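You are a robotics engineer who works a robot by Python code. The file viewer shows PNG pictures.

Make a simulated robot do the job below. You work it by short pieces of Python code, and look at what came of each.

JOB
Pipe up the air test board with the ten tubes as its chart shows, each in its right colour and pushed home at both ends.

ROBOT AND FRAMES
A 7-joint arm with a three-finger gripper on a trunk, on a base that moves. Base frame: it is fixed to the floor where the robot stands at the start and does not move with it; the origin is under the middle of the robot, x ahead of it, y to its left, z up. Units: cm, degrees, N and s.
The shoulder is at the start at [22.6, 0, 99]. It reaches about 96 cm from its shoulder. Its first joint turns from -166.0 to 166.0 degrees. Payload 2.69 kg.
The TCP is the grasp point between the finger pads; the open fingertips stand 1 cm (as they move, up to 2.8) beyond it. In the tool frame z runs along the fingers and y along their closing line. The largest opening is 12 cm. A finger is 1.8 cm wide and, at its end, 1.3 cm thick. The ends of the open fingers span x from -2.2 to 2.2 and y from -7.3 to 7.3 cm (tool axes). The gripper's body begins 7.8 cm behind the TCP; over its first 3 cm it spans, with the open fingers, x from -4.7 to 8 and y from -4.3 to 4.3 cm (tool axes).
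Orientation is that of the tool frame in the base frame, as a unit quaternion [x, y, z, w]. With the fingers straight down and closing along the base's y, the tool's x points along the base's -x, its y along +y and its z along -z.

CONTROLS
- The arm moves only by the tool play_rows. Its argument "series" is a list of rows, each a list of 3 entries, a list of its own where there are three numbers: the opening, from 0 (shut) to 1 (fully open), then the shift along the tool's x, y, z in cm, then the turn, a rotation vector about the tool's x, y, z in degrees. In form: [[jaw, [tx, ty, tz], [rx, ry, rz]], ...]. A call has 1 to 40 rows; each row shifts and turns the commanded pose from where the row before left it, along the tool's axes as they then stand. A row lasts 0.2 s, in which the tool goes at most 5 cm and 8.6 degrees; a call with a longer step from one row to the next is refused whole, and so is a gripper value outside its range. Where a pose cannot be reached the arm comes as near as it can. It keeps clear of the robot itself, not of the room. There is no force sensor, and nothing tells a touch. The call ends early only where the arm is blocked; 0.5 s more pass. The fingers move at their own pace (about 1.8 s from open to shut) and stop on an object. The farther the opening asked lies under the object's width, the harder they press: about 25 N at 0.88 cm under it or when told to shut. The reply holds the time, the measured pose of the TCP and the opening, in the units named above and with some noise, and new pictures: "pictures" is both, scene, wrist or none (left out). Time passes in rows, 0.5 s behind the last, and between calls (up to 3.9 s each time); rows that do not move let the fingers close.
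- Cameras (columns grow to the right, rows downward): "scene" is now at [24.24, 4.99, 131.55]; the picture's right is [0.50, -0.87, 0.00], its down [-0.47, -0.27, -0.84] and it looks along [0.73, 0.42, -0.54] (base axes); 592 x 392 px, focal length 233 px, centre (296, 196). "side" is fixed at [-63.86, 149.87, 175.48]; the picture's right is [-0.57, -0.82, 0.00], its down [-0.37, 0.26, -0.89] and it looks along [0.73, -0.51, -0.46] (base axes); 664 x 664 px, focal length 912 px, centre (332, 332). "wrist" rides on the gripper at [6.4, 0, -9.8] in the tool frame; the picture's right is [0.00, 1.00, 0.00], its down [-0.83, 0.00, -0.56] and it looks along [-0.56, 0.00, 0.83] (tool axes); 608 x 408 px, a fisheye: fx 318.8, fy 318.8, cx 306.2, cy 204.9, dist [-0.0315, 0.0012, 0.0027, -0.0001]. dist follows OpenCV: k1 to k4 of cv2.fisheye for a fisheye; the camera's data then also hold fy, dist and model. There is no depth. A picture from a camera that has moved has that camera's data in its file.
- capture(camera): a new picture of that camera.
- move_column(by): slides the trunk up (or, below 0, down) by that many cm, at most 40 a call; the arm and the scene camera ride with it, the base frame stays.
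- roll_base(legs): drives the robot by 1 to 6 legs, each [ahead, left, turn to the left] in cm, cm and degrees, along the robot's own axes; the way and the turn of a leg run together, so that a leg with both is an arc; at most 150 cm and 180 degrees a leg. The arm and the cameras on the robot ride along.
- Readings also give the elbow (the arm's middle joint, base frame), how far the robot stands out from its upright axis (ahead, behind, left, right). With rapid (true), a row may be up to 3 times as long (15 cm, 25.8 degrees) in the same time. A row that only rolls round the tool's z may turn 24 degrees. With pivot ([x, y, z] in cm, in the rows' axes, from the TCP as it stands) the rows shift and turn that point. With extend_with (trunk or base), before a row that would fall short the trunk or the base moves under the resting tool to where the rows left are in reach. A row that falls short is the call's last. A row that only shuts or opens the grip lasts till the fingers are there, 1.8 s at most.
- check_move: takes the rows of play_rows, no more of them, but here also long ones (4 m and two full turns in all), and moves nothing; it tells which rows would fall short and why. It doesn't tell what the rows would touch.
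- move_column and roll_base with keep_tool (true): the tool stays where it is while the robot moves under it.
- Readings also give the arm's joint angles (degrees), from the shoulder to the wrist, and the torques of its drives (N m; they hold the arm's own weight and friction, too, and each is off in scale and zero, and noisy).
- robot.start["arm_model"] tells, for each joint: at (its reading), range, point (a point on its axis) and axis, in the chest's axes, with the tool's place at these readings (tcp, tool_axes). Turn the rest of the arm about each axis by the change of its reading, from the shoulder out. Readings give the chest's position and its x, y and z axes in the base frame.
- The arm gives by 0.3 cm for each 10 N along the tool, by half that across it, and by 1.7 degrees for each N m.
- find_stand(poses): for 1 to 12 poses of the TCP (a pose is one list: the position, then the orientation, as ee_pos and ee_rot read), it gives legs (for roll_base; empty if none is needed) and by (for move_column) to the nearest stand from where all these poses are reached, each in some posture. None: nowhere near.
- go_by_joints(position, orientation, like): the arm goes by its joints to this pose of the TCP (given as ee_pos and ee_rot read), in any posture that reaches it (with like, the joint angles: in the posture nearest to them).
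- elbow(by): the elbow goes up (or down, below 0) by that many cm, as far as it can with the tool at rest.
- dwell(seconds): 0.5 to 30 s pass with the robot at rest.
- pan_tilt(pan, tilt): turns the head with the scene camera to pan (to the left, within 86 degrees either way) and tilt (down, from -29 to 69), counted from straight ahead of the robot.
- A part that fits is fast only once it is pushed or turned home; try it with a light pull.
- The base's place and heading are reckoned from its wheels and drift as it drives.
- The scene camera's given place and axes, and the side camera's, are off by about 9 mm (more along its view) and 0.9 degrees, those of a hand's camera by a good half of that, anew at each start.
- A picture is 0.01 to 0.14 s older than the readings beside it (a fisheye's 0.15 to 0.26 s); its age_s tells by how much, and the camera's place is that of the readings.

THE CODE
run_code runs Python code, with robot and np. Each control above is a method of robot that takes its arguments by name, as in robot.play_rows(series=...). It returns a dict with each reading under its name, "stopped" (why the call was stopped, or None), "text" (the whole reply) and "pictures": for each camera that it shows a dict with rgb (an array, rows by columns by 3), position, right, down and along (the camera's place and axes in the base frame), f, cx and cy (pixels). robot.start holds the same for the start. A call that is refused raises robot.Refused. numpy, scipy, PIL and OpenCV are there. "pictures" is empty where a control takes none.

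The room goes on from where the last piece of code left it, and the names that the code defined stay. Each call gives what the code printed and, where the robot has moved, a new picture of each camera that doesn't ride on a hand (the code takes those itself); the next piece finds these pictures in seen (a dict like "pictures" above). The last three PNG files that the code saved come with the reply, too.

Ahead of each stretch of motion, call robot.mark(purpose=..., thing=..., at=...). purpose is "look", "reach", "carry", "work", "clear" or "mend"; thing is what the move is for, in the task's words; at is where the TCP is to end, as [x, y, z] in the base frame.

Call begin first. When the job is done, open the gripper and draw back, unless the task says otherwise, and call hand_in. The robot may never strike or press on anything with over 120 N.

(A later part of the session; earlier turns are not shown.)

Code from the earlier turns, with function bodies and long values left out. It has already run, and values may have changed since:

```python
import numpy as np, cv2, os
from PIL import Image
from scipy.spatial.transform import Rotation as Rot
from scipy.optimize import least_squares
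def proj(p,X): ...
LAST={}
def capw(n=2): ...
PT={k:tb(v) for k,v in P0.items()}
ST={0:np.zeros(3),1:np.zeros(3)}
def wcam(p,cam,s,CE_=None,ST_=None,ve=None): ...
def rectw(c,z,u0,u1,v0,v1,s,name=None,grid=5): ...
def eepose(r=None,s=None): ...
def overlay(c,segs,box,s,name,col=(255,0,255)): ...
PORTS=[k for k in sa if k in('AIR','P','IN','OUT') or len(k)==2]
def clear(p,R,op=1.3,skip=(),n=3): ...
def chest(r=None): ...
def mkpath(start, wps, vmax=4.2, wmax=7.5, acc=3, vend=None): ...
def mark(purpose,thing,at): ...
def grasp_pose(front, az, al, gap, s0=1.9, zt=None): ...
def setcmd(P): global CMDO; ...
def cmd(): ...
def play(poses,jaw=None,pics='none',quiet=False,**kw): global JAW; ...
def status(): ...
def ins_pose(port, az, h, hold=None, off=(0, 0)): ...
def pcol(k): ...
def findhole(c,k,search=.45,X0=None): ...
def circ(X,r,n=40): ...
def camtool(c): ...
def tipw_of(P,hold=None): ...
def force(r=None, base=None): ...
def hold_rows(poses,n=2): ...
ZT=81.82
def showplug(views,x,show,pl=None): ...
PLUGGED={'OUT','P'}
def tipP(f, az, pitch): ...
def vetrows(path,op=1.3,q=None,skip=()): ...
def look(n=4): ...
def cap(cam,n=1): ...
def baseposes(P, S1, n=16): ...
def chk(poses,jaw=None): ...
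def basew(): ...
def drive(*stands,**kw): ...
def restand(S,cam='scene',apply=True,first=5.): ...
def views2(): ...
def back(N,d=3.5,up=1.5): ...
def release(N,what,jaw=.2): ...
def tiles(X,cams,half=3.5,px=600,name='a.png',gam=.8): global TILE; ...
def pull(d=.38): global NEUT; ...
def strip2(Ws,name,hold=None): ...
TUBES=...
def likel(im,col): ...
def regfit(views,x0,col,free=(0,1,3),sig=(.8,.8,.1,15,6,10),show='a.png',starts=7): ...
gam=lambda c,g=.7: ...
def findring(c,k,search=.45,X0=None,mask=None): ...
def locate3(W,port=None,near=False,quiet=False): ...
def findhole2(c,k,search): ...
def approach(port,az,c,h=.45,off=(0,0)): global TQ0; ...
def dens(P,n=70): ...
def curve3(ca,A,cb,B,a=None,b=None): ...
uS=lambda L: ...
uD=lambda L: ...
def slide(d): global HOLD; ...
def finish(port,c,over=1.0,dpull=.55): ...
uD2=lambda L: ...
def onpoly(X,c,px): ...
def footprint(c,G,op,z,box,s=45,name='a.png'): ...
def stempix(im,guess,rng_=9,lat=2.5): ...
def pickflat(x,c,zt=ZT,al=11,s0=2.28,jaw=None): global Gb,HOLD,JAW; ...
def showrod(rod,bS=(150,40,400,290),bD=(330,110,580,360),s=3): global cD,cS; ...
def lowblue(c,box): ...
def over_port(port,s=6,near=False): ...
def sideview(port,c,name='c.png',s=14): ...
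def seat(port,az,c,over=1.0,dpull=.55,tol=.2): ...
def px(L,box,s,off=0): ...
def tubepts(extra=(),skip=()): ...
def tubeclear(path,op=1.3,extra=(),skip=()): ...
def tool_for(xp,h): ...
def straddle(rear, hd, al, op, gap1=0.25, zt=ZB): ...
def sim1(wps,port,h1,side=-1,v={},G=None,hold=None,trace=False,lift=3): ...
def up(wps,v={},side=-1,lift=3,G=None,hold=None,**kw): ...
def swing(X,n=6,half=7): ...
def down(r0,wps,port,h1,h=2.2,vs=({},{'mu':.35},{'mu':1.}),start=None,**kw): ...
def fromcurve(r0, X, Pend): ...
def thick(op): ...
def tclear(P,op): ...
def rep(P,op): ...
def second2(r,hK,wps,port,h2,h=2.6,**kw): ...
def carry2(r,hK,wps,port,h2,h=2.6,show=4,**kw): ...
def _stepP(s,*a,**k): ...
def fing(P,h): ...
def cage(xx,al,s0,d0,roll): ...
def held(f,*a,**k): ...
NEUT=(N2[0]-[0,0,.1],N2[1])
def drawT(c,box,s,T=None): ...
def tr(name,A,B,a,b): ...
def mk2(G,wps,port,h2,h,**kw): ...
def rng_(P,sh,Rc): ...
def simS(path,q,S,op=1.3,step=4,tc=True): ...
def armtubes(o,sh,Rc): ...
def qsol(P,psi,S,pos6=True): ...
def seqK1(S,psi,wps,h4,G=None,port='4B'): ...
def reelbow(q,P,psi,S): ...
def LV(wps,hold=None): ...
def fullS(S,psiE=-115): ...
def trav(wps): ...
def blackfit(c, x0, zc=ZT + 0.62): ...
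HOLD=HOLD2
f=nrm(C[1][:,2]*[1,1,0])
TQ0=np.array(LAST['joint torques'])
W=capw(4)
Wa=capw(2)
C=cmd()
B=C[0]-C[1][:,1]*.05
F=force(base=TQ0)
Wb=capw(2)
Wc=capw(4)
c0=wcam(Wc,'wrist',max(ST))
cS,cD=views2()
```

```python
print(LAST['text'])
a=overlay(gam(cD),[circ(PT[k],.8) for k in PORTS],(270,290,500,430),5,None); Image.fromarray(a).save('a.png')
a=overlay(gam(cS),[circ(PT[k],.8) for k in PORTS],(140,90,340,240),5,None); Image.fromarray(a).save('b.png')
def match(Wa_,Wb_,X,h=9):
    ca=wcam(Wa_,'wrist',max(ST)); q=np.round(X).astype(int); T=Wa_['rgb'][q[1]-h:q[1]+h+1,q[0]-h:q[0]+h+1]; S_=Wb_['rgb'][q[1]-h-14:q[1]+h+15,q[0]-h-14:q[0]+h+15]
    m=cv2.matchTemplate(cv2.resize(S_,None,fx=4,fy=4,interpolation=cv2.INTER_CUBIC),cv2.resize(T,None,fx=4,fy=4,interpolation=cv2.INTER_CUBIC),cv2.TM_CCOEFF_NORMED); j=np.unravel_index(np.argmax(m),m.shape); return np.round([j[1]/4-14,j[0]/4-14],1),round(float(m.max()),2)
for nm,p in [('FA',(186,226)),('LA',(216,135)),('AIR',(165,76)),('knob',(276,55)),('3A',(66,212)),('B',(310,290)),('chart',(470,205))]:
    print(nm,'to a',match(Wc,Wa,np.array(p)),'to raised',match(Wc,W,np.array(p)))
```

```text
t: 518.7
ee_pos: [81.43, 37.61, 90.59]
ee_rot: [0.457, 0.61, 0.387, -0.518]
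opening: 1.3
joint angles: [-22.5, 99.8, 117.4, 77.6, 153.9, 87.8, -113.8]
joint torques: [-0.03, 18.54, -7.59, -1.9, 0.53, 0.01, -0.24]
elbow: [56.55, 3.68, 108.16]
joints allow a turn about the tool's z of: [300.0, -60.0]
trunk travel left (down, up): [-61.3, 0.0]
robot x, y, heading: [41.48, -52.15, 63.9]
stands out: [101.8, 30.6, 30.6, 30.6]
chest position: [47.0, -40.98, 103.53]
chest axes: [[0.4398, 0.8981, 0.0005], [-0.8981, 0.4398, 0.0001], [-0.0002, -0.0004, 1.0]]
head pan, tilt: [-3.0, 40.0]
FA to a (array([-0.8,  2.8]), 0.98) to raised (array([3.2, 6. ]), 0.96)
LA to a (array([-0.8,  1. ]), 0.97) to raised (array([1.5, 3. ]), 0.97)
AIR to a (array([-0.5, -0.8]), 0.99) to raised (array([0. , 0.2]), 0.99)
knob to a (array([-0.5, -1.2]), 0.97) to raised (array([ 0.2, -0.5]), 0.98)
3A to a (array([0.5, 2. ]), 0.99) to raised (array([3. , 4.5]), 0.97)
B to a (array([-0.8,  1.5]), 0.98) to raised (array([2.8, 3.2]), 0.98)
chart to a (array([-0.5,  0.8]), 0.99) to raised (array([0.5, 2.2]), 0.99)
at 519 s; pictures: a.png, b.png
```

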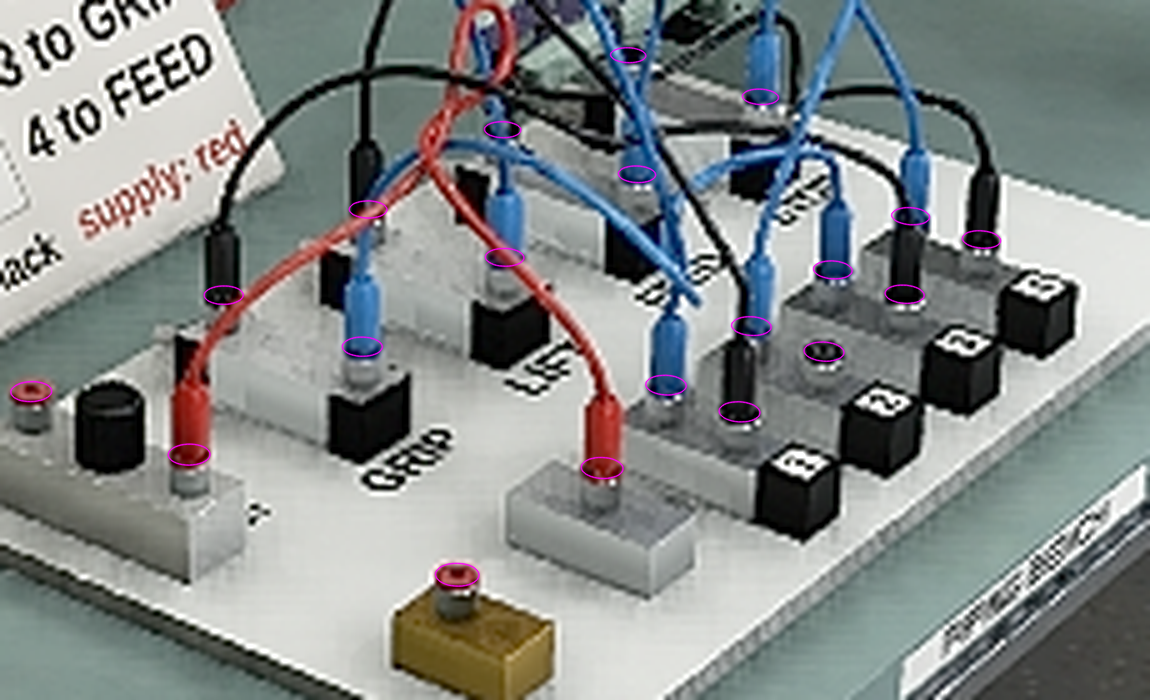

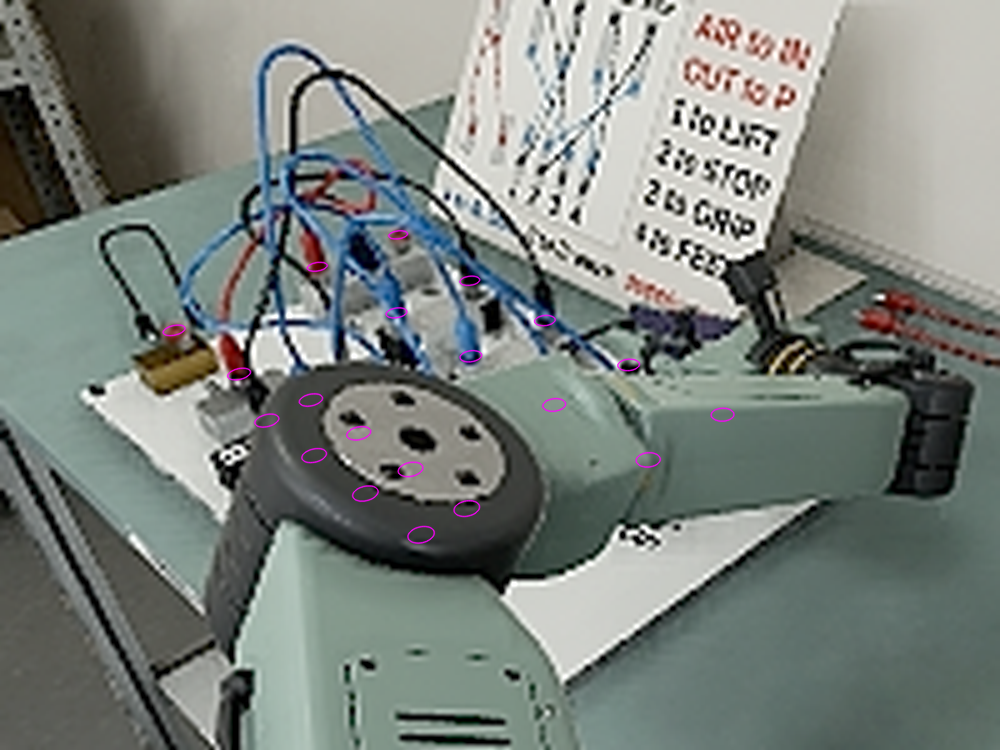

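```python
c0=wcam(Wc,'wrist',max(ST))
ims=[]; ks=['AIR','IN','2B','FA','LA','GA','3A','FB']; BX={}
for k in ks:
    q=np.round(proj(c0,PT[k]-[0,0,1.2])).astype(int); BX[k]=(q[0]-20,q[1]-20,q[0]+20,q[1]+20); ims.append(overlay(gam(c0),[circ(PT[k]-[0,0,1.2],.8)],BX[k],8,None))
Image.fromarray(np.vstack([np.hstack(ims[:4]),np.hstack(ims[4:])])).save('a.png')
for k in ['AIR','IN','2B','FB']:
    X0=PT[k]-[0,0,1.2]; h=findring(c0,k,.7,X0=X0) if pcol(k)=='black' else findhole(c0,k,.7,X0=X0); print(k,h)
```

```text
AIR (array([169.94,  68.08]), 0.12791550159454346, array([0.65, 0.25, 0.  ]), 13.591161727905273)
IN (array([303.09,  54.79]), 0.216818705201149, array([-0.43, -0.21,  0.  ]), 9.732808113098145)
2B (array([ 76.69, 162.64]), 0.19338136911392212, array([ 0.48, -0.5 ,  0.  ]))
FB (array([315.42, 205.84]), 0.3364584147930145, array([0.28, 0.62, 0.  ]))
at 519 s; pictures: a.png
```

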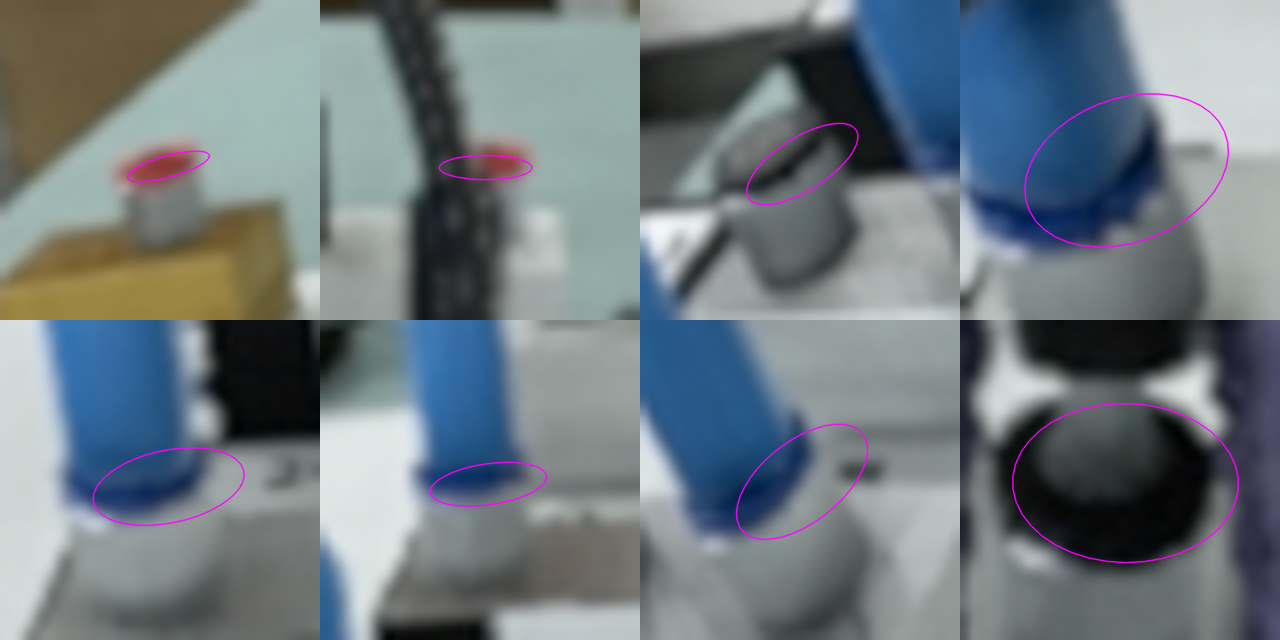

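```python
obs={'AIR':(157,163),'IN':(170,158),'2B':(145,160),'FA':(100,150),'LA':(135,155),'GA':(145,150),'3A':(108,150),'FB':(145,140)}
uv=np.array([np.array(BX[k][:2])+(np.array(obs[k])+.5)/8-.5 for k in obs]); X=np.array([PT[k] for k in obs])
s_=least_squares(lambda e:np.r_[((proj(wcam(Wc,'wrist',max(ST),ve=e),X)-uv)/.7).ravel(),e/([2]*3+[3]*3)],np.zeros(6)); print(s_.x,np.round(s_.fun[:16]*.7,1))
cT=wcam(Wc,'wrist',max(ST),ve=s_.x); P=camtool(cT); P0=camtool(c0)
print('tip',tipw_of(P)[0]-PT['FB'],'axis',tipw_of(P)[1],'tool diff',P[0]-P0[0],'rot (tool axes)',np.degrees(Rot.from_matrix(P0[1].T@P[1]).as_rotvec()),'wrist diff',(P[0]-P[1][:,2]*23.54)-(P0[0]-P0[1][:,2]*23.54))
print(clear(*P,n=6)); print('cmd rot err',np.degrees(Rot.from_matrix(cmd()[1].T@P[1]).as_rotvec()))
```

```text
[ 0.43 -0.53 -0.02  0.64 -0.76  0.23] [ 0.5  0.6 -0.5 -0.1 -1.9 -0.2  0.7  0.3  0.5 -1.   1.2  0.1  0.5  0.3 -0.9  0. ]
tip [ 0.1  -0.01 -0.12] axis [-0.01  0.02 -1.  ] tool diff [0.27 0.44 0.5 ] rot (tool axes) [0.51 0.64 0.62] wrist diff [0.48 0.39 0.24]
[(0.92, 'pair', 'FB'), (1.06, 'panel', 'SB'), (1.63, 'panel', 'cylS'), (2.16, 'box', 'SAplug'), (2.28, 'pair', 'cylF'), (3.04, 'box', 'SA')]
cmd rot err [0.26 0.93 0.47]
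at 519 s; pictures: none, as the robot has not moved
```

```python
C=cmd(); B=C[0]
play([(B-[0,0,.35],C[1]),(B-[0,0,.7],C[1]),(B-[0,0,.9],C[1])],quiet=True); F=force(base=TQ0); print('F',F,eepose()[0]-cmd()[0],eepose()[0]); Wd=capw(2); strip2([Wc,Wd],'b.png')
```

```text
F [ 0.82  0.44 12.75] [ 0.09 -0.17  0.92] [87.28 12.2  90.19]
at 520 s; pictures: scene, side, b.png
```

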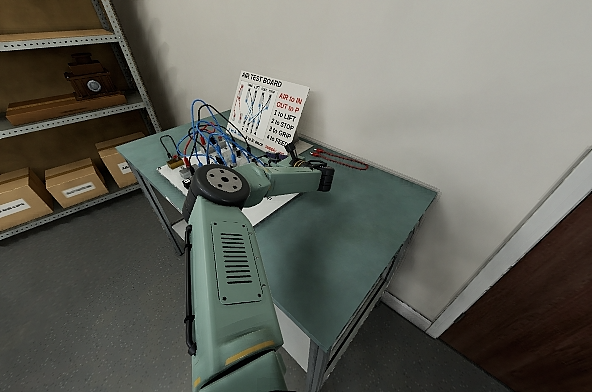

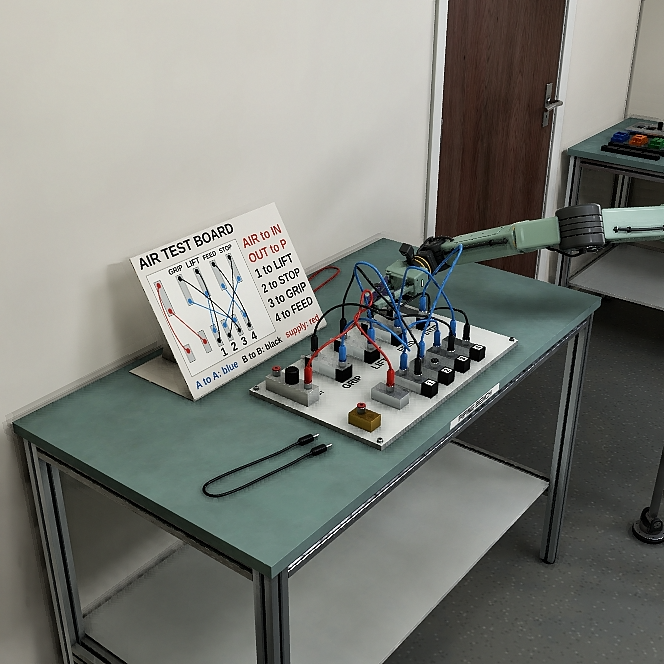

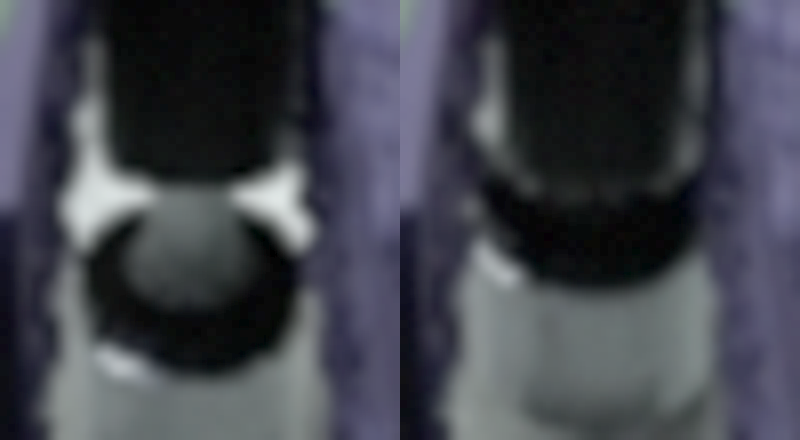

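```python
C=cmd(); N1=(C[0]+[0,0,.55],C[1]); N2=(C[0]+[0,0,1.35],C[1])
mark('work','push black tube end home in FEED B',ins_pose('FB',88,-1.5)[0]+[0,0,.6])
play([N1,N1,N2,N2],[0,.17,.17,.17],quiet=True); TQ0=np.array(LAST['joint torques']); We=capw(2)
play([N2],[0]); Wf=capw(3); strip2([Wd,We,Wf],'b.png'); Image.fromarray(Wf['rgb']).crop((230,100,390,260)).resize((800,800),Image.BICUBIC).save('a.png')
```

```text
t 521.7 tcp [87.27 12.31 90.78] err [ 0.09 -0.06  0.16] rot err [-0.18 -0.03 -0.03] open 1.25 
   q [-22.3, 100.8, 118.1, 77.8, 152.4, 87.3, -114.0] psi 61 cz 103.53 tq [-0.29, 22.29, -8.84, -2.37, 1.81, 0.68, -0.14]
at 522 s; pictures: scene, side, b.png, a.png
```

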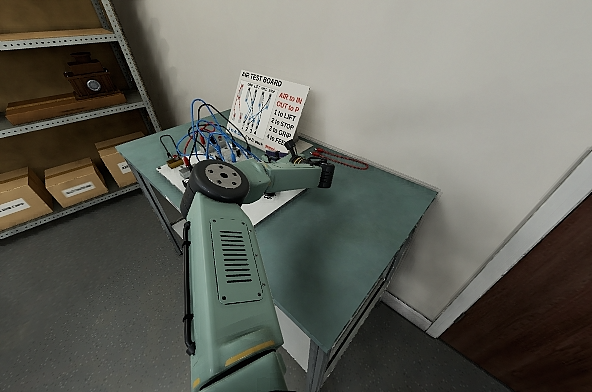

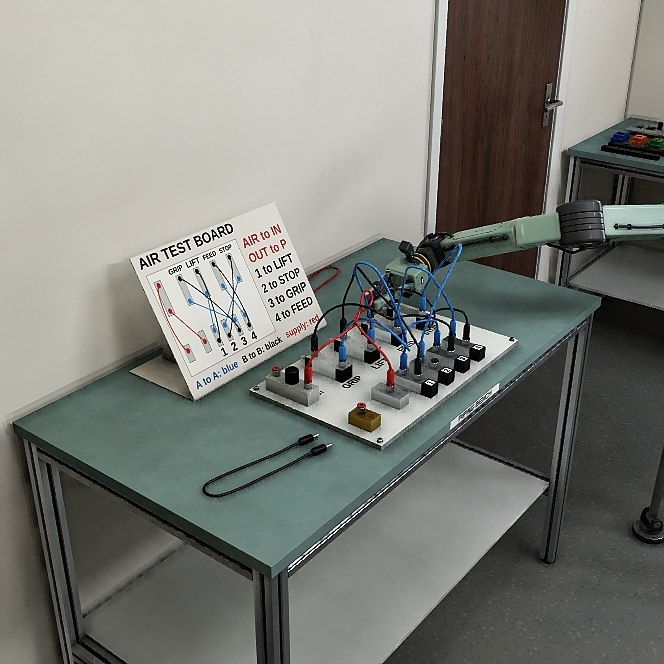

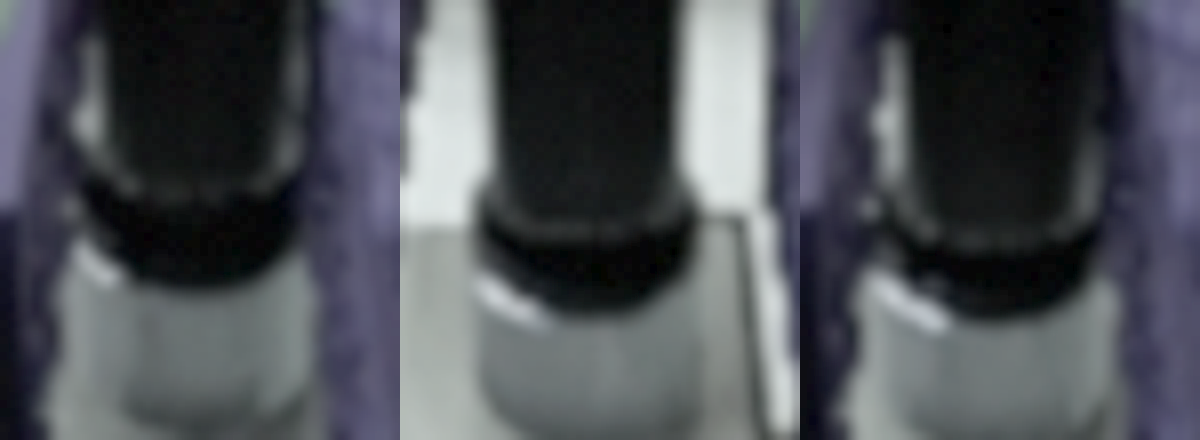

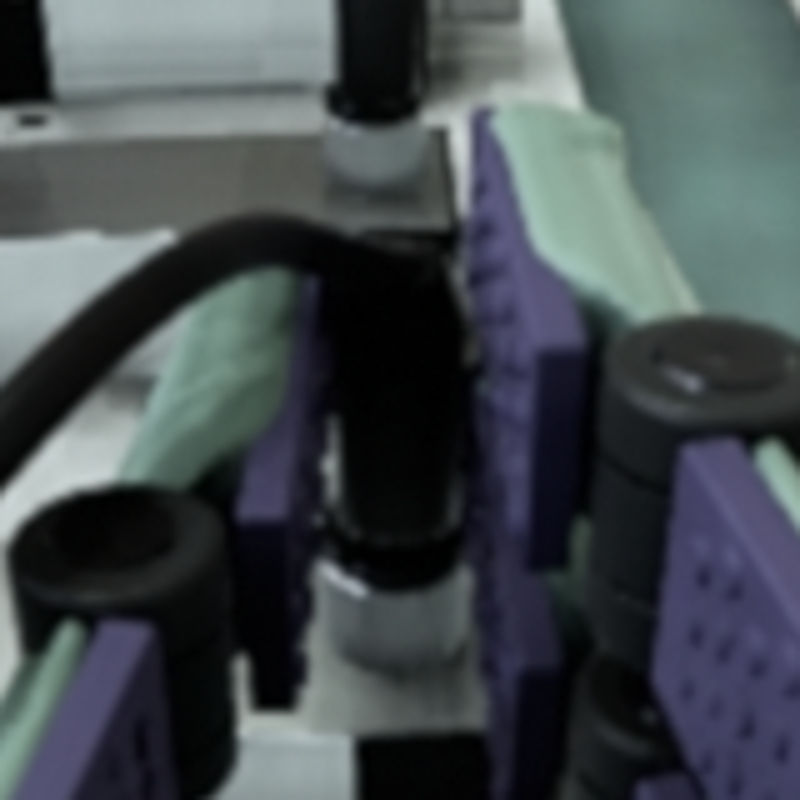

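```python
HOLD=(HOLD[0]+HOLD[1][:,0]*.5,HOLD[1])
C=cmd(); play(hold_rows([(C[0]-[0,0,d],C[1]) for d in(.5,1.,1.5)],1),quiet=True); print('pushed: F',force(base=TQ0),eepose()[0]-cmd()[0]); Wg=capw(3); strip2([Wf,Wg],'b.png')
```

```text
pushed: F [-3.59 -0.48 18.32] [ 0.08 -0.18  1.21]
at 523 s; pictures: scene, side, b.png
```

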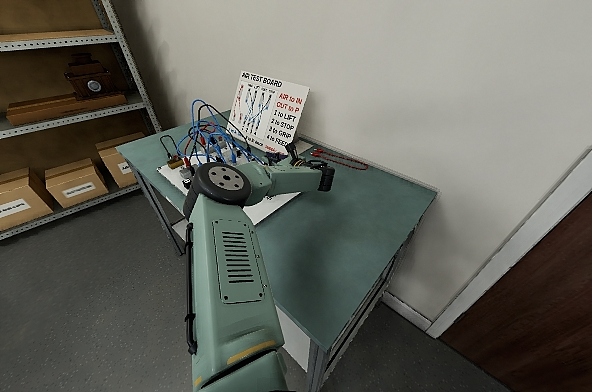

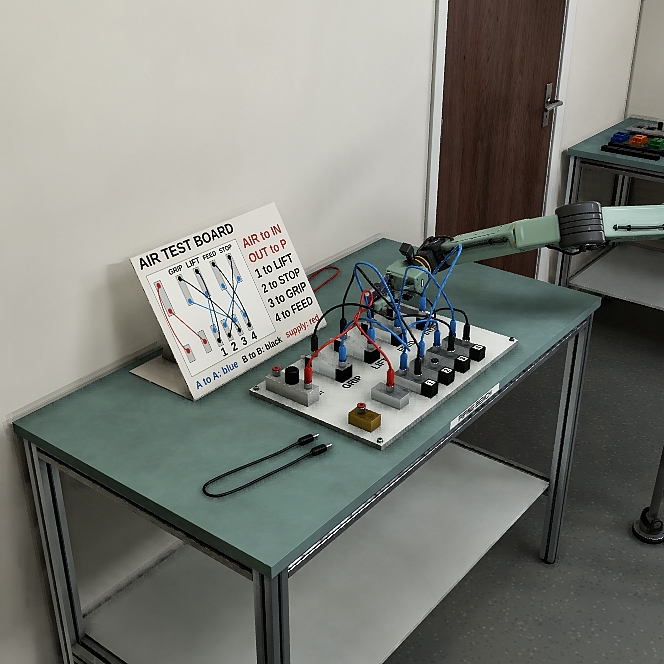

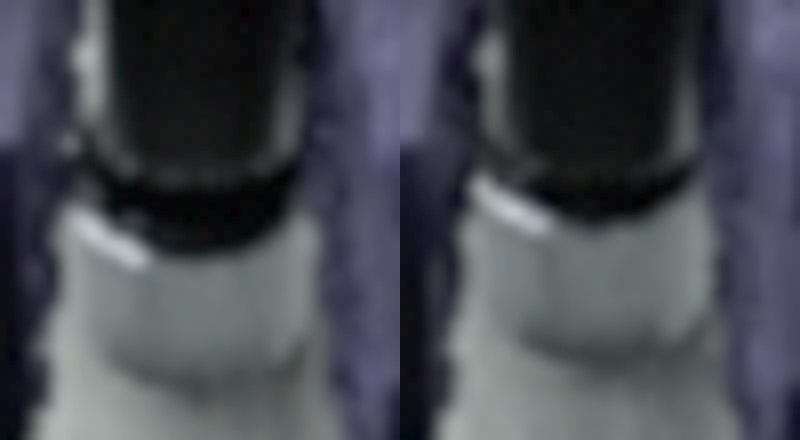

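```python
EFREE=.14; Wh=pull(.33); strip2([Wg,Wh],'b.png')
```

```text
pull: up 1.40 F [-0.13  2.31 -3.87] ee z 90.40
at 524 s; pictures: scene, side, b.png
```

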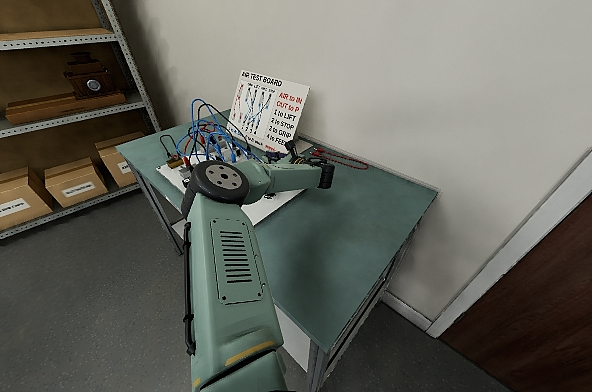

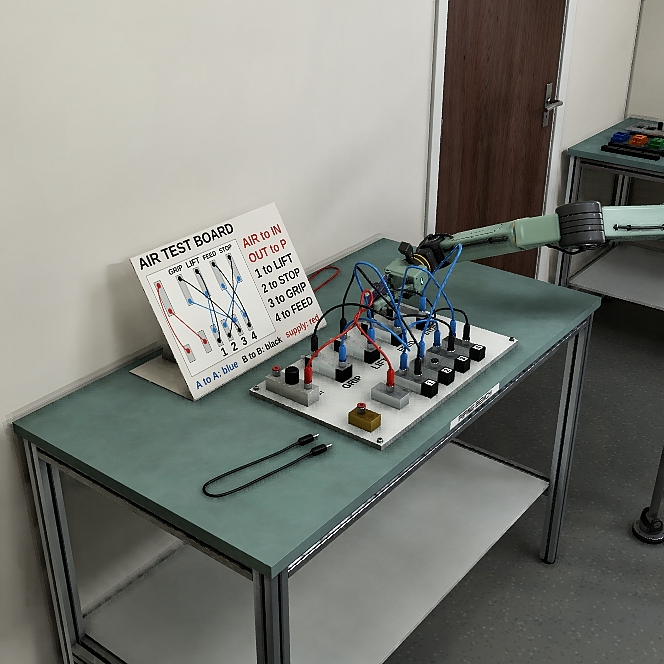

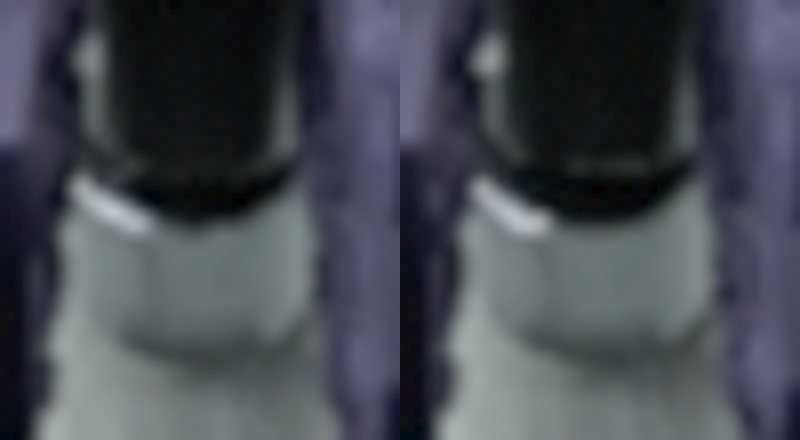

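```python
PLUGGED.add('FB'); N=NEUT
TUBES['FB']=np.array([PT['4B'],PT['4B']+[0,0,3],[68,10,92.5],[73,8,91],[78,4.5,88],[80,4,91],[81,7,91],[80,12,90.5],[83,15,90.7],PT['FB']+[0,0,3],PT['FB']])
K=(32,7,46.)
GK=grasp_pose([68.3,56.2,ZT+.62],-104,9.5,.03,2.35,ZT-.08); preK=(GK[0]-GK[1][:,2]*7,GK[1])
for wps in [[([86,1,94],78,22),([74,-6,96],62,45),([58,2,97],60,65)],[([86,1,94],72,22),([74,-6,96],50,45),([57,4,97],55,70)]]:
    pw=mkpath(N,[back(N,4.5,.8)]+[tipP(*w) for w in wps],wmax=7.8); o=vetrows(pw,op=2.3); tubeclear(pw,2.3); qw=o[-1][0]; print([round(x[2]) for x in o])
    bp,bb=baseposes(pw[-1],K); print('ride end',bp[-1][0],min(clear(*P,op=2.3)[0] for P in bp)); tubeclear(bp,2.3)
    p1=mkpath(bp[-1],[tipP([64,57,93],72,90),preK,GK],wmax=7.8); o=simS(p1,qw,K)
```

```text
end q [-83. 105.  71. 117.  87.  84. -52.] psi 86 min margin 10.9 max step 10 arm (8.5, 'table') err 0.01
  rows 15 hand ((0.44, 'pair', 'FBplug'), 0) psi [61, 62, 62, 64, 65, 67, 68, 70, 73, 76, 80, 83, 85, 86, 86]
  tubes {'R1': (23.5, 2, 'single'), 'GA': (17.2, 2, 'single'), 'GB': (16.6, 14, 'pair'), 'LA': (16.3, 2, 'single'), 'LB': (15.6, 2, 'pair'), 'FA': (7.4, 2, 'single'), 'SA': (3.5, 2, 'links'), 'FB': (3.5, 2, 'links')}
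[11, 12, 13, 17, 15, 13, 11, 11, 12, 13, 15, 17, 18, 19, 19]
ride end [52.64 51.96 99.87] (9.2, 'pair', '4Bplug')
  tubes {'R1': (11.7, 9, 'pair'), 'GA': (8.1, 9, 'pair'), 'GB': (8.8, 3, 'pair'), 'LA': (11.2, 7, 'pair'), 'LB': (9.4, 7, 'pair'), 'FA': (10.2, 2, 'pair'), 'SA': (8.6, 3, 'links'), 'FB': (9.6, 2, 'pair')}
  end q [-36.  96.  92.  53.  77.  98. -47.] psi 85 min margin 10.9 max step 18 arm (17.8, 'AIR') err 0.01
   rows 10 hand ((-0.05, 'pair', 'table'), 9) psi [86, 84, 85] marg [18, 17, 16]
  tubes {'R1': (13.0, 9, 'box'), 'GA': (17.5, 2, 'links'), 'GB': (18.8, 3, 'box'), 'LA': (20.4, 3, 'box'), 'LB': (21.4, 3, 'box'), 'FA': (26.9, 2, 'box'), 'SA': (30.3, 2, 'box'), 'FB': (40.5, 2, 'panel')}
   arm-tubes (np.float64(17.6), 9, 'GA')
  end q [-84. 112.  77. 110.  77.  79. -39.] psi 78 min margin 7.8 max step 11 arm (8.5, 'table') err 0.01
  rows 16 hand ((0.46, 'pair', 'FBplug'), 0) psi [61, 62, 64, 66, 68, 72, 77, 78]
  tubes {'R1': (23.6, 2, 'single'), 'GA': (17.2, 2, 'single'), 'GB': (15.4, 15, 'pair'), 'LA': (16.4, 2, 'single'), 'LB': (15.8, 2, 'pair'), 'FA': (7.5, 2, 'single'), 'SA': (3.5, 2, 'links'), 'FB': (3.5, 2, 'links')}
[11, 12, 13, 17, 14, 12, 10, 9, 8, 8, 9, 11, 12, 12, 12, 12]
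ride end [51.69 54.22 99.97] (9.56, 'pair', '4Bplug')
  tubes {'R1': (12.3, 9, 'pair'), 'GA': (8.8, 8, 'pair'), 'GB': (9.2, 3, 'pair'), 'LA': (12.0, 6, 'pair'), 'LB': (10.1, 6, 'pair'), 'FA': (10.9, 4, 'links'), 'SA': (9.2, 2, 'links'), 'FB': (10.5, 2, 'pair')}
  end q [-36. 100. 100.  53.  70.  95. -46.] psi 77 min margin 9.1 max step 17 arm (18.3, 'AIR') err 0.02
   rows 10 hand ((-0.05, 'pair', 'table'), 9) psi [77, 75, 77] marg [11, 13, 19]
  tubes {'R1': (13.0, 9, 'box'), 'GA': (18.2, 3, 'links'), 'GB': (19.2, 4, 'panel'), 'LA': (21.1, 3, 'box'), 'LB': (21.9, 4, 'panel'), 'FA': (28.5, 2, 'box'), 'SA': (31.4, 3, 'panel'), 'FB': (42.0, 2, 'panel')}
   arm-tubes (np.float64(18.0), 9, 'GA')
at 524 s; pictures: none, as the robot has not moved
```

```python
pw=mkpath(N,[back(N,4.5,.8),tipP([86,1,94],78,22),tipP([74,-6,96],62,45),tipP([56,2,98],60,65)],wmax=7.8); o=vetrows(pw,op=2.3); t=chk([N]+pw); print(t)
if 'every' in t:
    release(N,'black tube end in FEED B',.19)
    mark('clear','black tube end in FEED B',pw[-1][0]); play(pw,.2)
    mark('reach','last loose black tube',GK[0]); r=drive(K)
    restand(cap('scene',3)); setcmd(eepose()); print(chest()[0],basew()); status()
    cS,cD=views2(); rectw(cS,ZT+.6,54,84,48,86,22,'a.png')
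    bS=(270,110,480,290); bD=(350,230,500,380); Image.fromarray(drawT(cS,bS,6)).save('b.png'); Image.fromarray(drawT(cD,bD,7)).save('c.png')
```

```text
end q [-86. 105.  69. 118.  86.  85. -50.] psi 88 min margin 11.0 max step 9 arm (8.5, 'table') err 0.01
  rows 16 hand ((0.42, 'pair', 'FBplug'), 0) psi [61, 62, 65, 68, 72, 78, 85, 87]
every row is in reach
t 527.9 tcp [ 55.67   0.79 100.97] err [ 0.25 -0.04  0.1 ] rot err [-0.25 -0.03  0.05] open 2.36 
   q [-84.8, 101.8, 67.1, 117.9, 87.9, 87.9, -50.4] psi 91 cz 103.55 tq [-0.19, 13.67, -9.43, -1.62, 0.71, -0.58, -0.13]
legs [[33.2, 39.1, 0.4]]
stand [-1.84  1.1  -0.44] was [-1.67  1.71 -0.4 ] ch0:0.91(0.0,0.1) ch3:0.92(0.0,0.0) ch4:0.88(0.0,0.0) ch5:0.75(0.1,0.0) ch6:0.94(0.0,0.0) ch7:0.92(0.0,0.0) ch8:0.93(0.0,0.0) labS:0.90(-0.1,0.3) s_nl:0.81(0.2,0.0) s_nr:0.74(0.0,0.0) s_fr:0.76(-0.2,0.0)
[ 31.97   6.92 103.7 ] (array([16.41, -9.66,  0.  ]), np.float64(45.458000397050704))
t 531.6 tcp [ 50.68  51.96 101.14] err [-0.  0.  0.] rot err [0. 0. 0.] open 2.36 
   q [-84.8, 101.9, 67.1, 118.0, 87.9, 88.0, -50.5] psi 91 cz 103.7 tq [-0.76, 13.11, -10.44, -1.75, 0.79, -0.59, -0.19]
at 532 s; pictures: scene, side, a.png, b.png, c.png
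```

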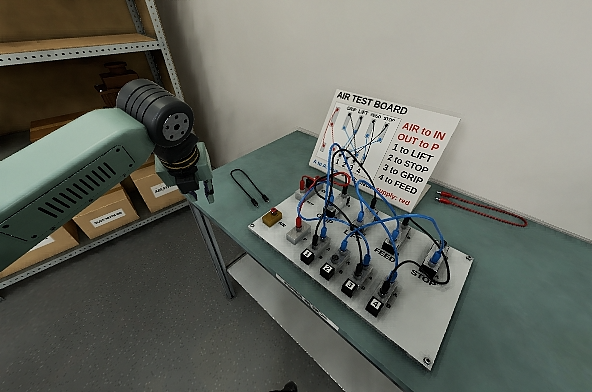

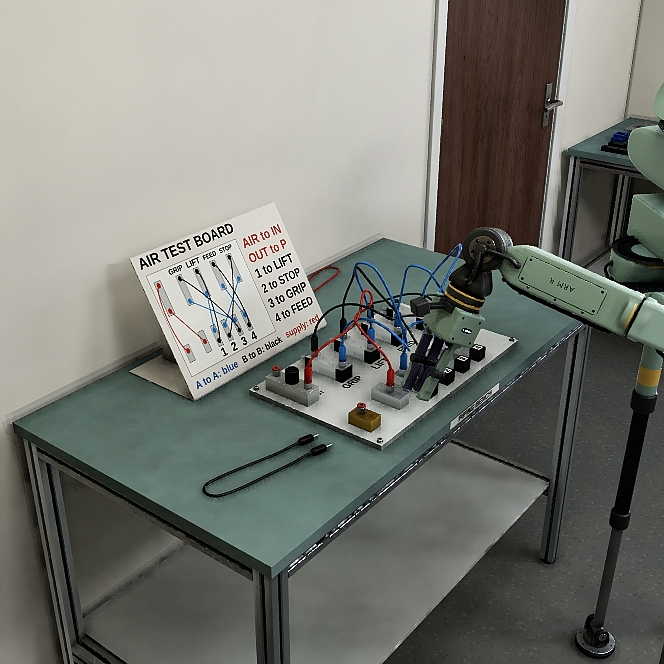

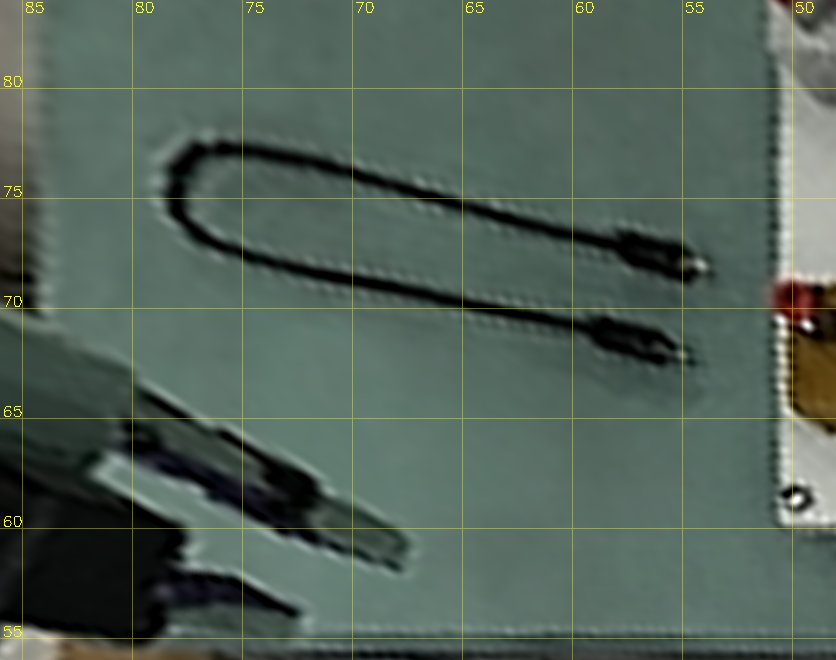

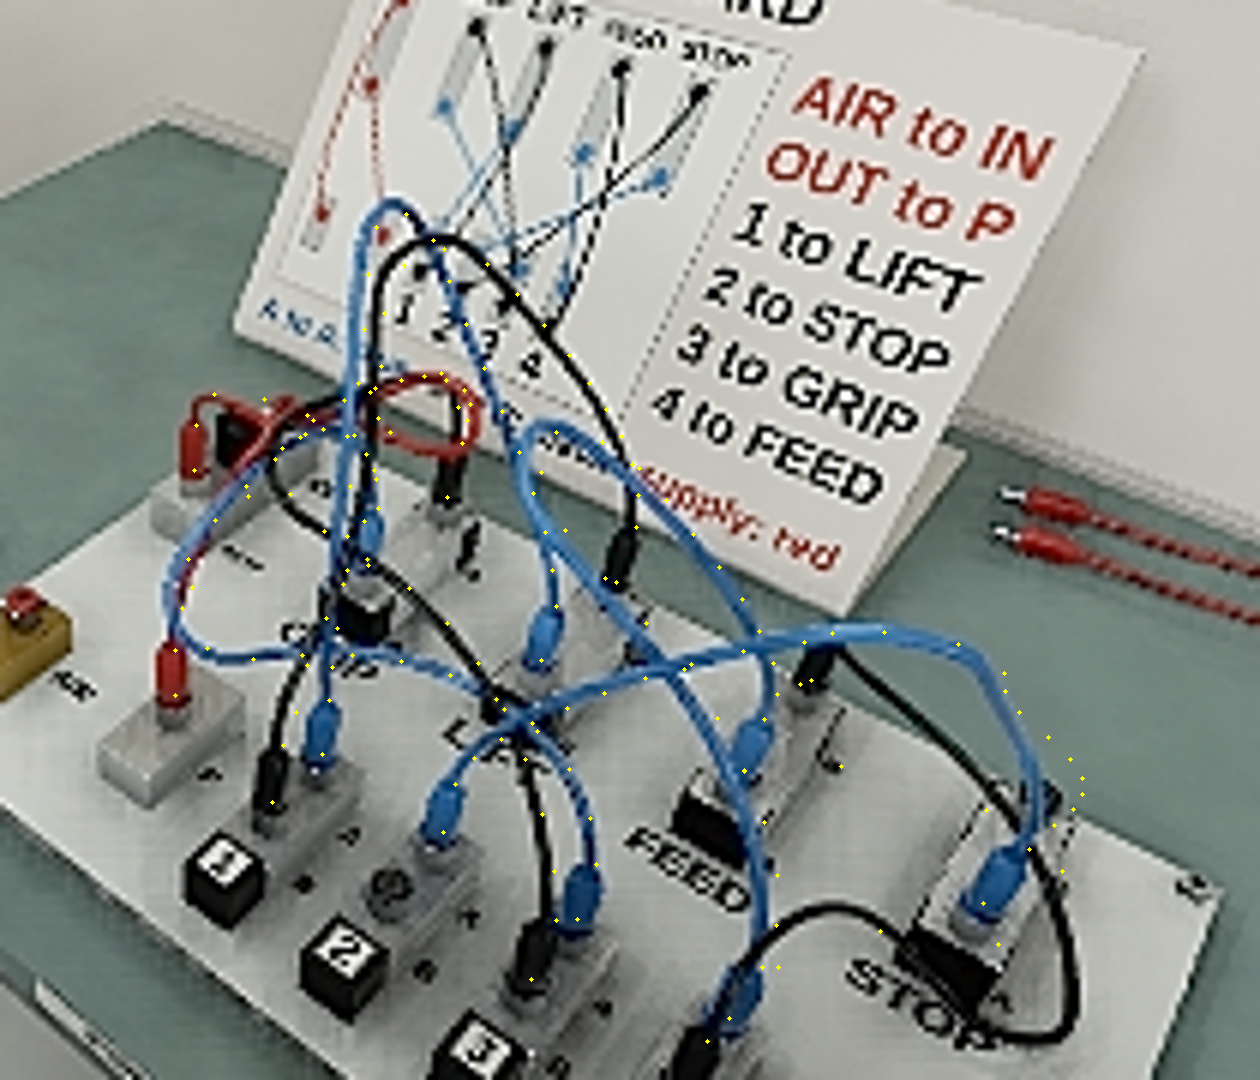

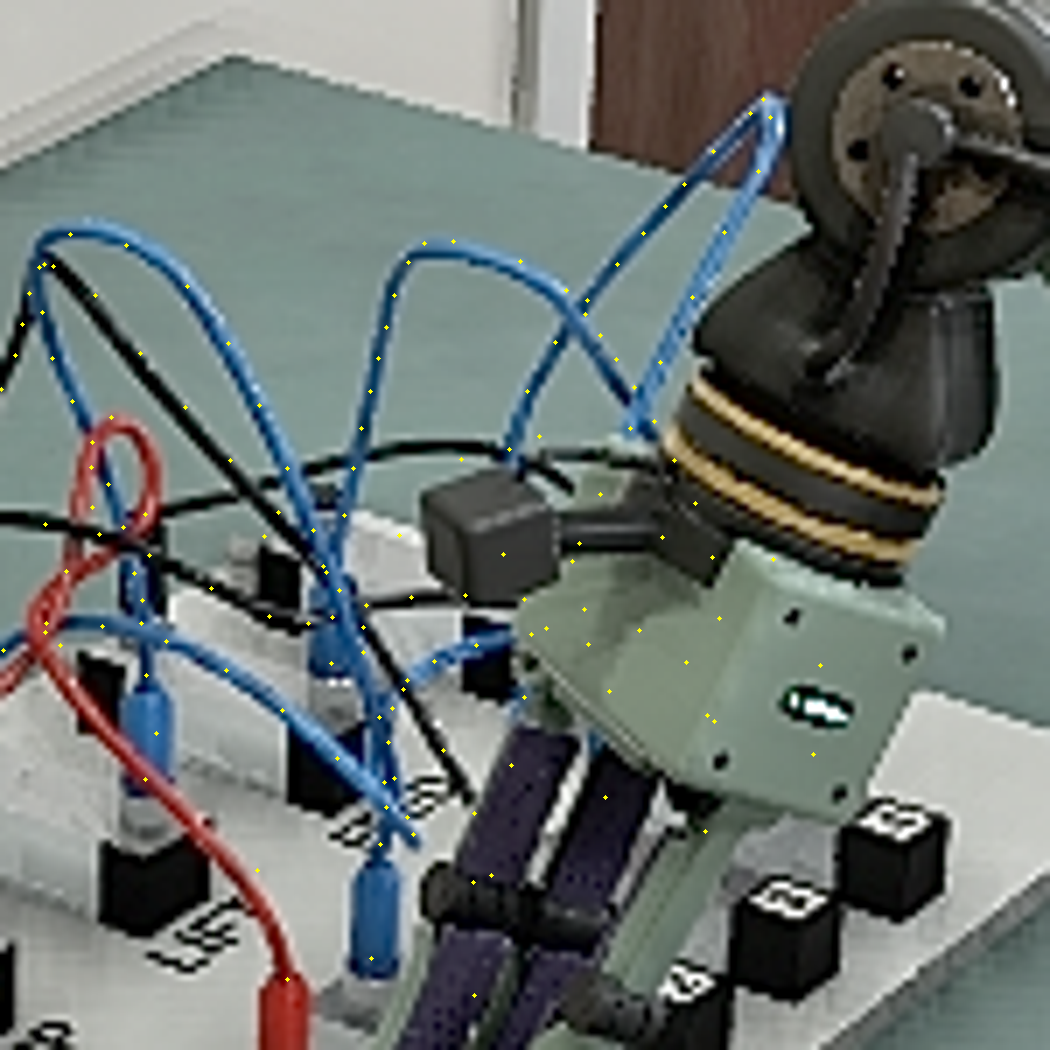

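```python
cSK=cS
xg=np.array([68.2,55.6,ZT+.62,-104,0,0.]); G=grasp_pose(xg[:3],-104,9.5,.03,2.35,ZT-.08); pre=(G[0]-G[1][:,2]*7,G[1])
path=mkpath(cmd(),[tipP([63,57,94],70,86),pre],vmax=3.5,wmax=7); o=vetrows(path,op=2.6); tubeclear(path); t=chk(path); print(t)
if 'every' in t:
    mark('reach','black tube end for STOP B',G[0]); play(hold_rows(path),.21)
    W,c=look(3); Image.fromarray(W['rgb']).save('b.png')
    x=xg.copy()
    for i in range(3): x,ob=blackfit(c,x)
    print(x); showplug([c],x,'a.png')
    cS,cD=views2(); Image.fromarray(drawT(cD,bD,7)).save('c.png')
```

```text
end q [-33.  99.  87.  46.  78. 105. -45.] psi 89 min margin 9.7 max step 12 arm (22.2, 'AIR') err 0.02
  rows 10 hand ((6.85, 'pair', 'table'), 9) psi [91, 90, 88, 87, 87, 87, 88, 88, 89, 89]
  tubes {'R1': (14.2, 9, 'pair'), 'GA': (18.2, 3, 'links'), 'GB': (19.2, 4, 'box'), 'LA': (20.7, 4, 'box'), 'LB': (21.7, 4, 'box'), 'FA': (27.6, 2, 'box'), 'SA': (31.1, 2, 'box'), 'FB': (41.0, 2, 'panel')}
every row is in reach
t 534.0 tcp [69.31 59.41 92.15] err [ 0.05 -0.11  0.01] rot err [ 0.01 -0.08 -0.38] open 2.46 
   q [-33.7, 99.7, 88.0, 46.4, 77.3, 105.0, -45.2] psi 88 cz 103.81 tq [-0.66, 24.14, -7.83, 0.42, -0.09, 0.06, -0.15]
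[  68.44   56.06   82.44 -104.      0.      0.  ]
at 534 s; pictures: scene, side, b.png, a.png, c.png
```

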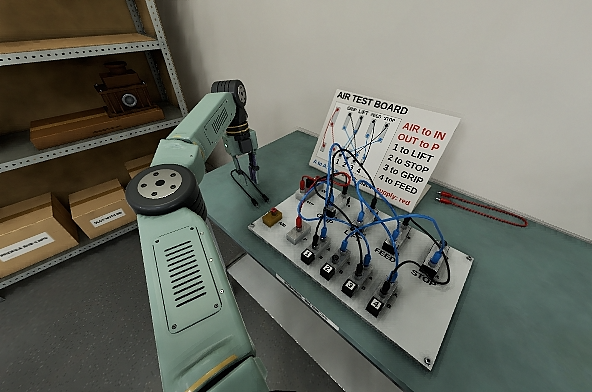

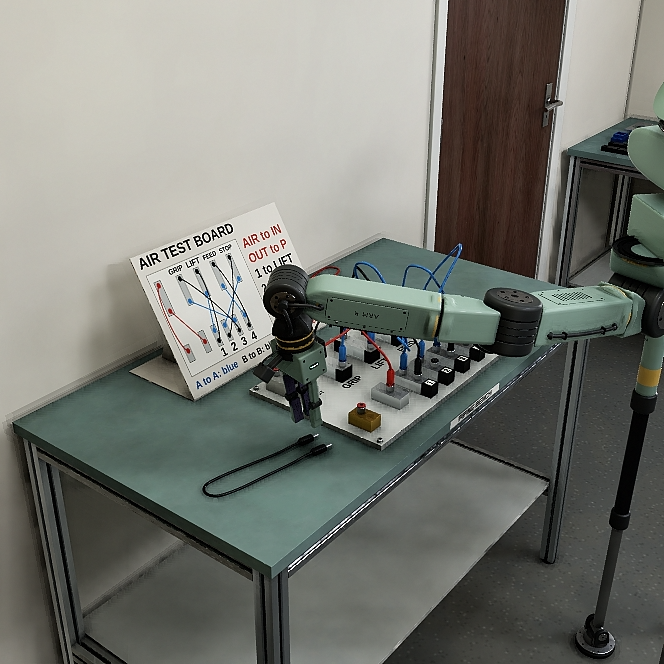

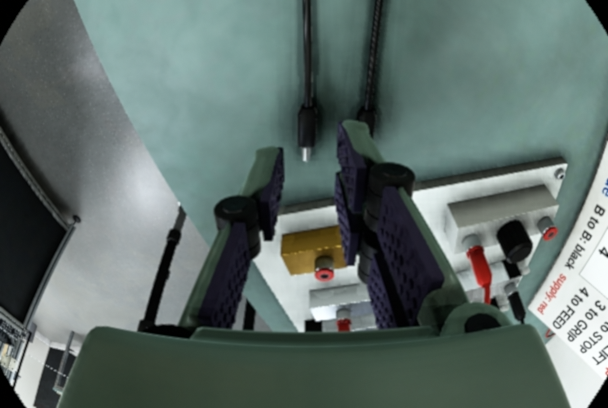

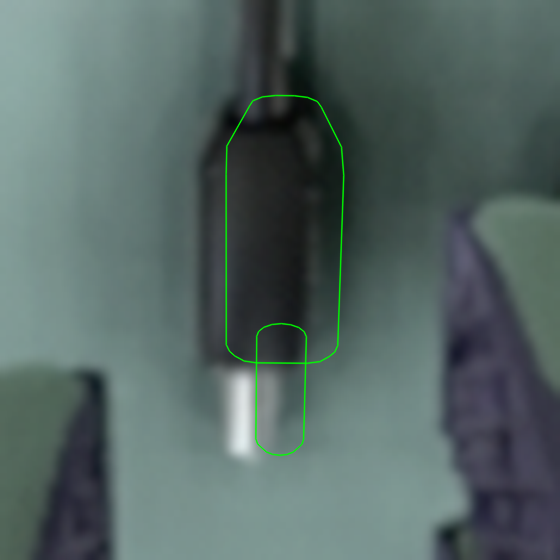

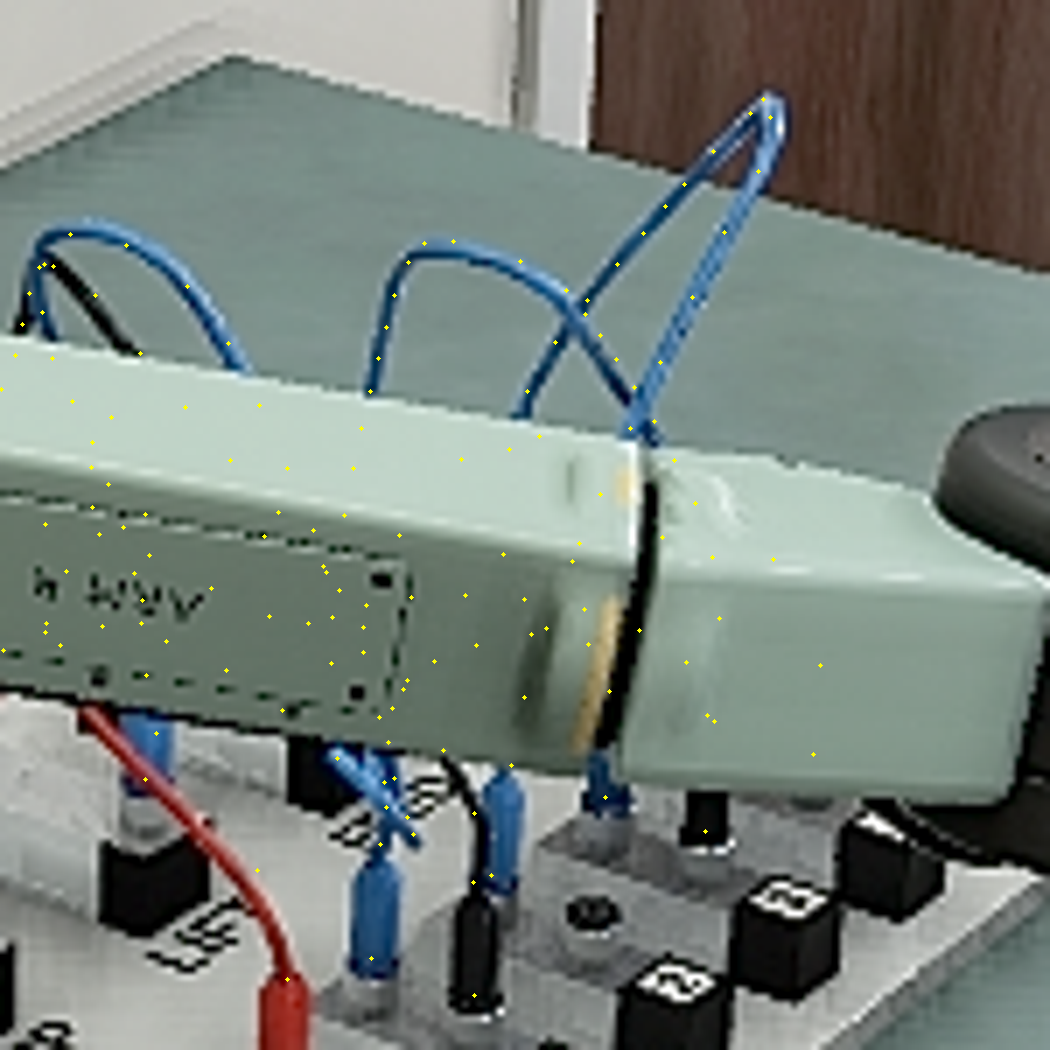

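```python
x[:2]+=[-.28,.06]; x[3]=-105.3; showplug([c],x,'b.png')
xa,cb=pickflat(x,c,zt=ZT-.1,al=9.5,s0=2.4); print(HOLD[0])
```

```text
grasp [69.09 59.03 85.21] [(-0.07, 'pair', 'table'), (5.74, 'pair', 'board'), (7.7, 'pair', 'blk')]
t 536.8 tcp [69.11 59.11 85.11] err [ 0.02  0.08 -0.1 ] rot err [-0.01  0.17 -0.13] open 2.45 
   q [-36.2, 94.5, 90.2, 52.3, 79.5, 99.2, -46.0] psi 88 cz 103.82 tq [-0.46, 21.62, -8.21, 0.93, -0.28, 0.0, -0.16]
in hand: front [-2.71 -0.1   3.21] lean 9.5 yaw -0.2 s0 2.65
moved [ 0.05 -0.28]
shift [-0.09 -0.24  0.  ]
t 537.8 tcp [69.05 58.55 85.14] err [ 0.04 -0.25 -0.07] rot err [-0.17  0.16 -0.12] open 1.33 
   q [-36.8, 94.5, 90.2, 53.6, 79.4, 99.0, -46.7] psi 88 cz 103.81 tq [0.21, 23.37, -8.03, 0.77, -0.21, 0.28, -0.07]
hold [-2.51 -0.05  3.19 10.07  0.6 ] +- [0.05 0.02 0.07 0.6  1.  ] res [ 0.04 -1.02 -0.05  1.15  0.93  0.2  -0.21]
[-2.51 -0.05  3.19]
at 538 s; pictures: scene, side, b.png, a.png
```

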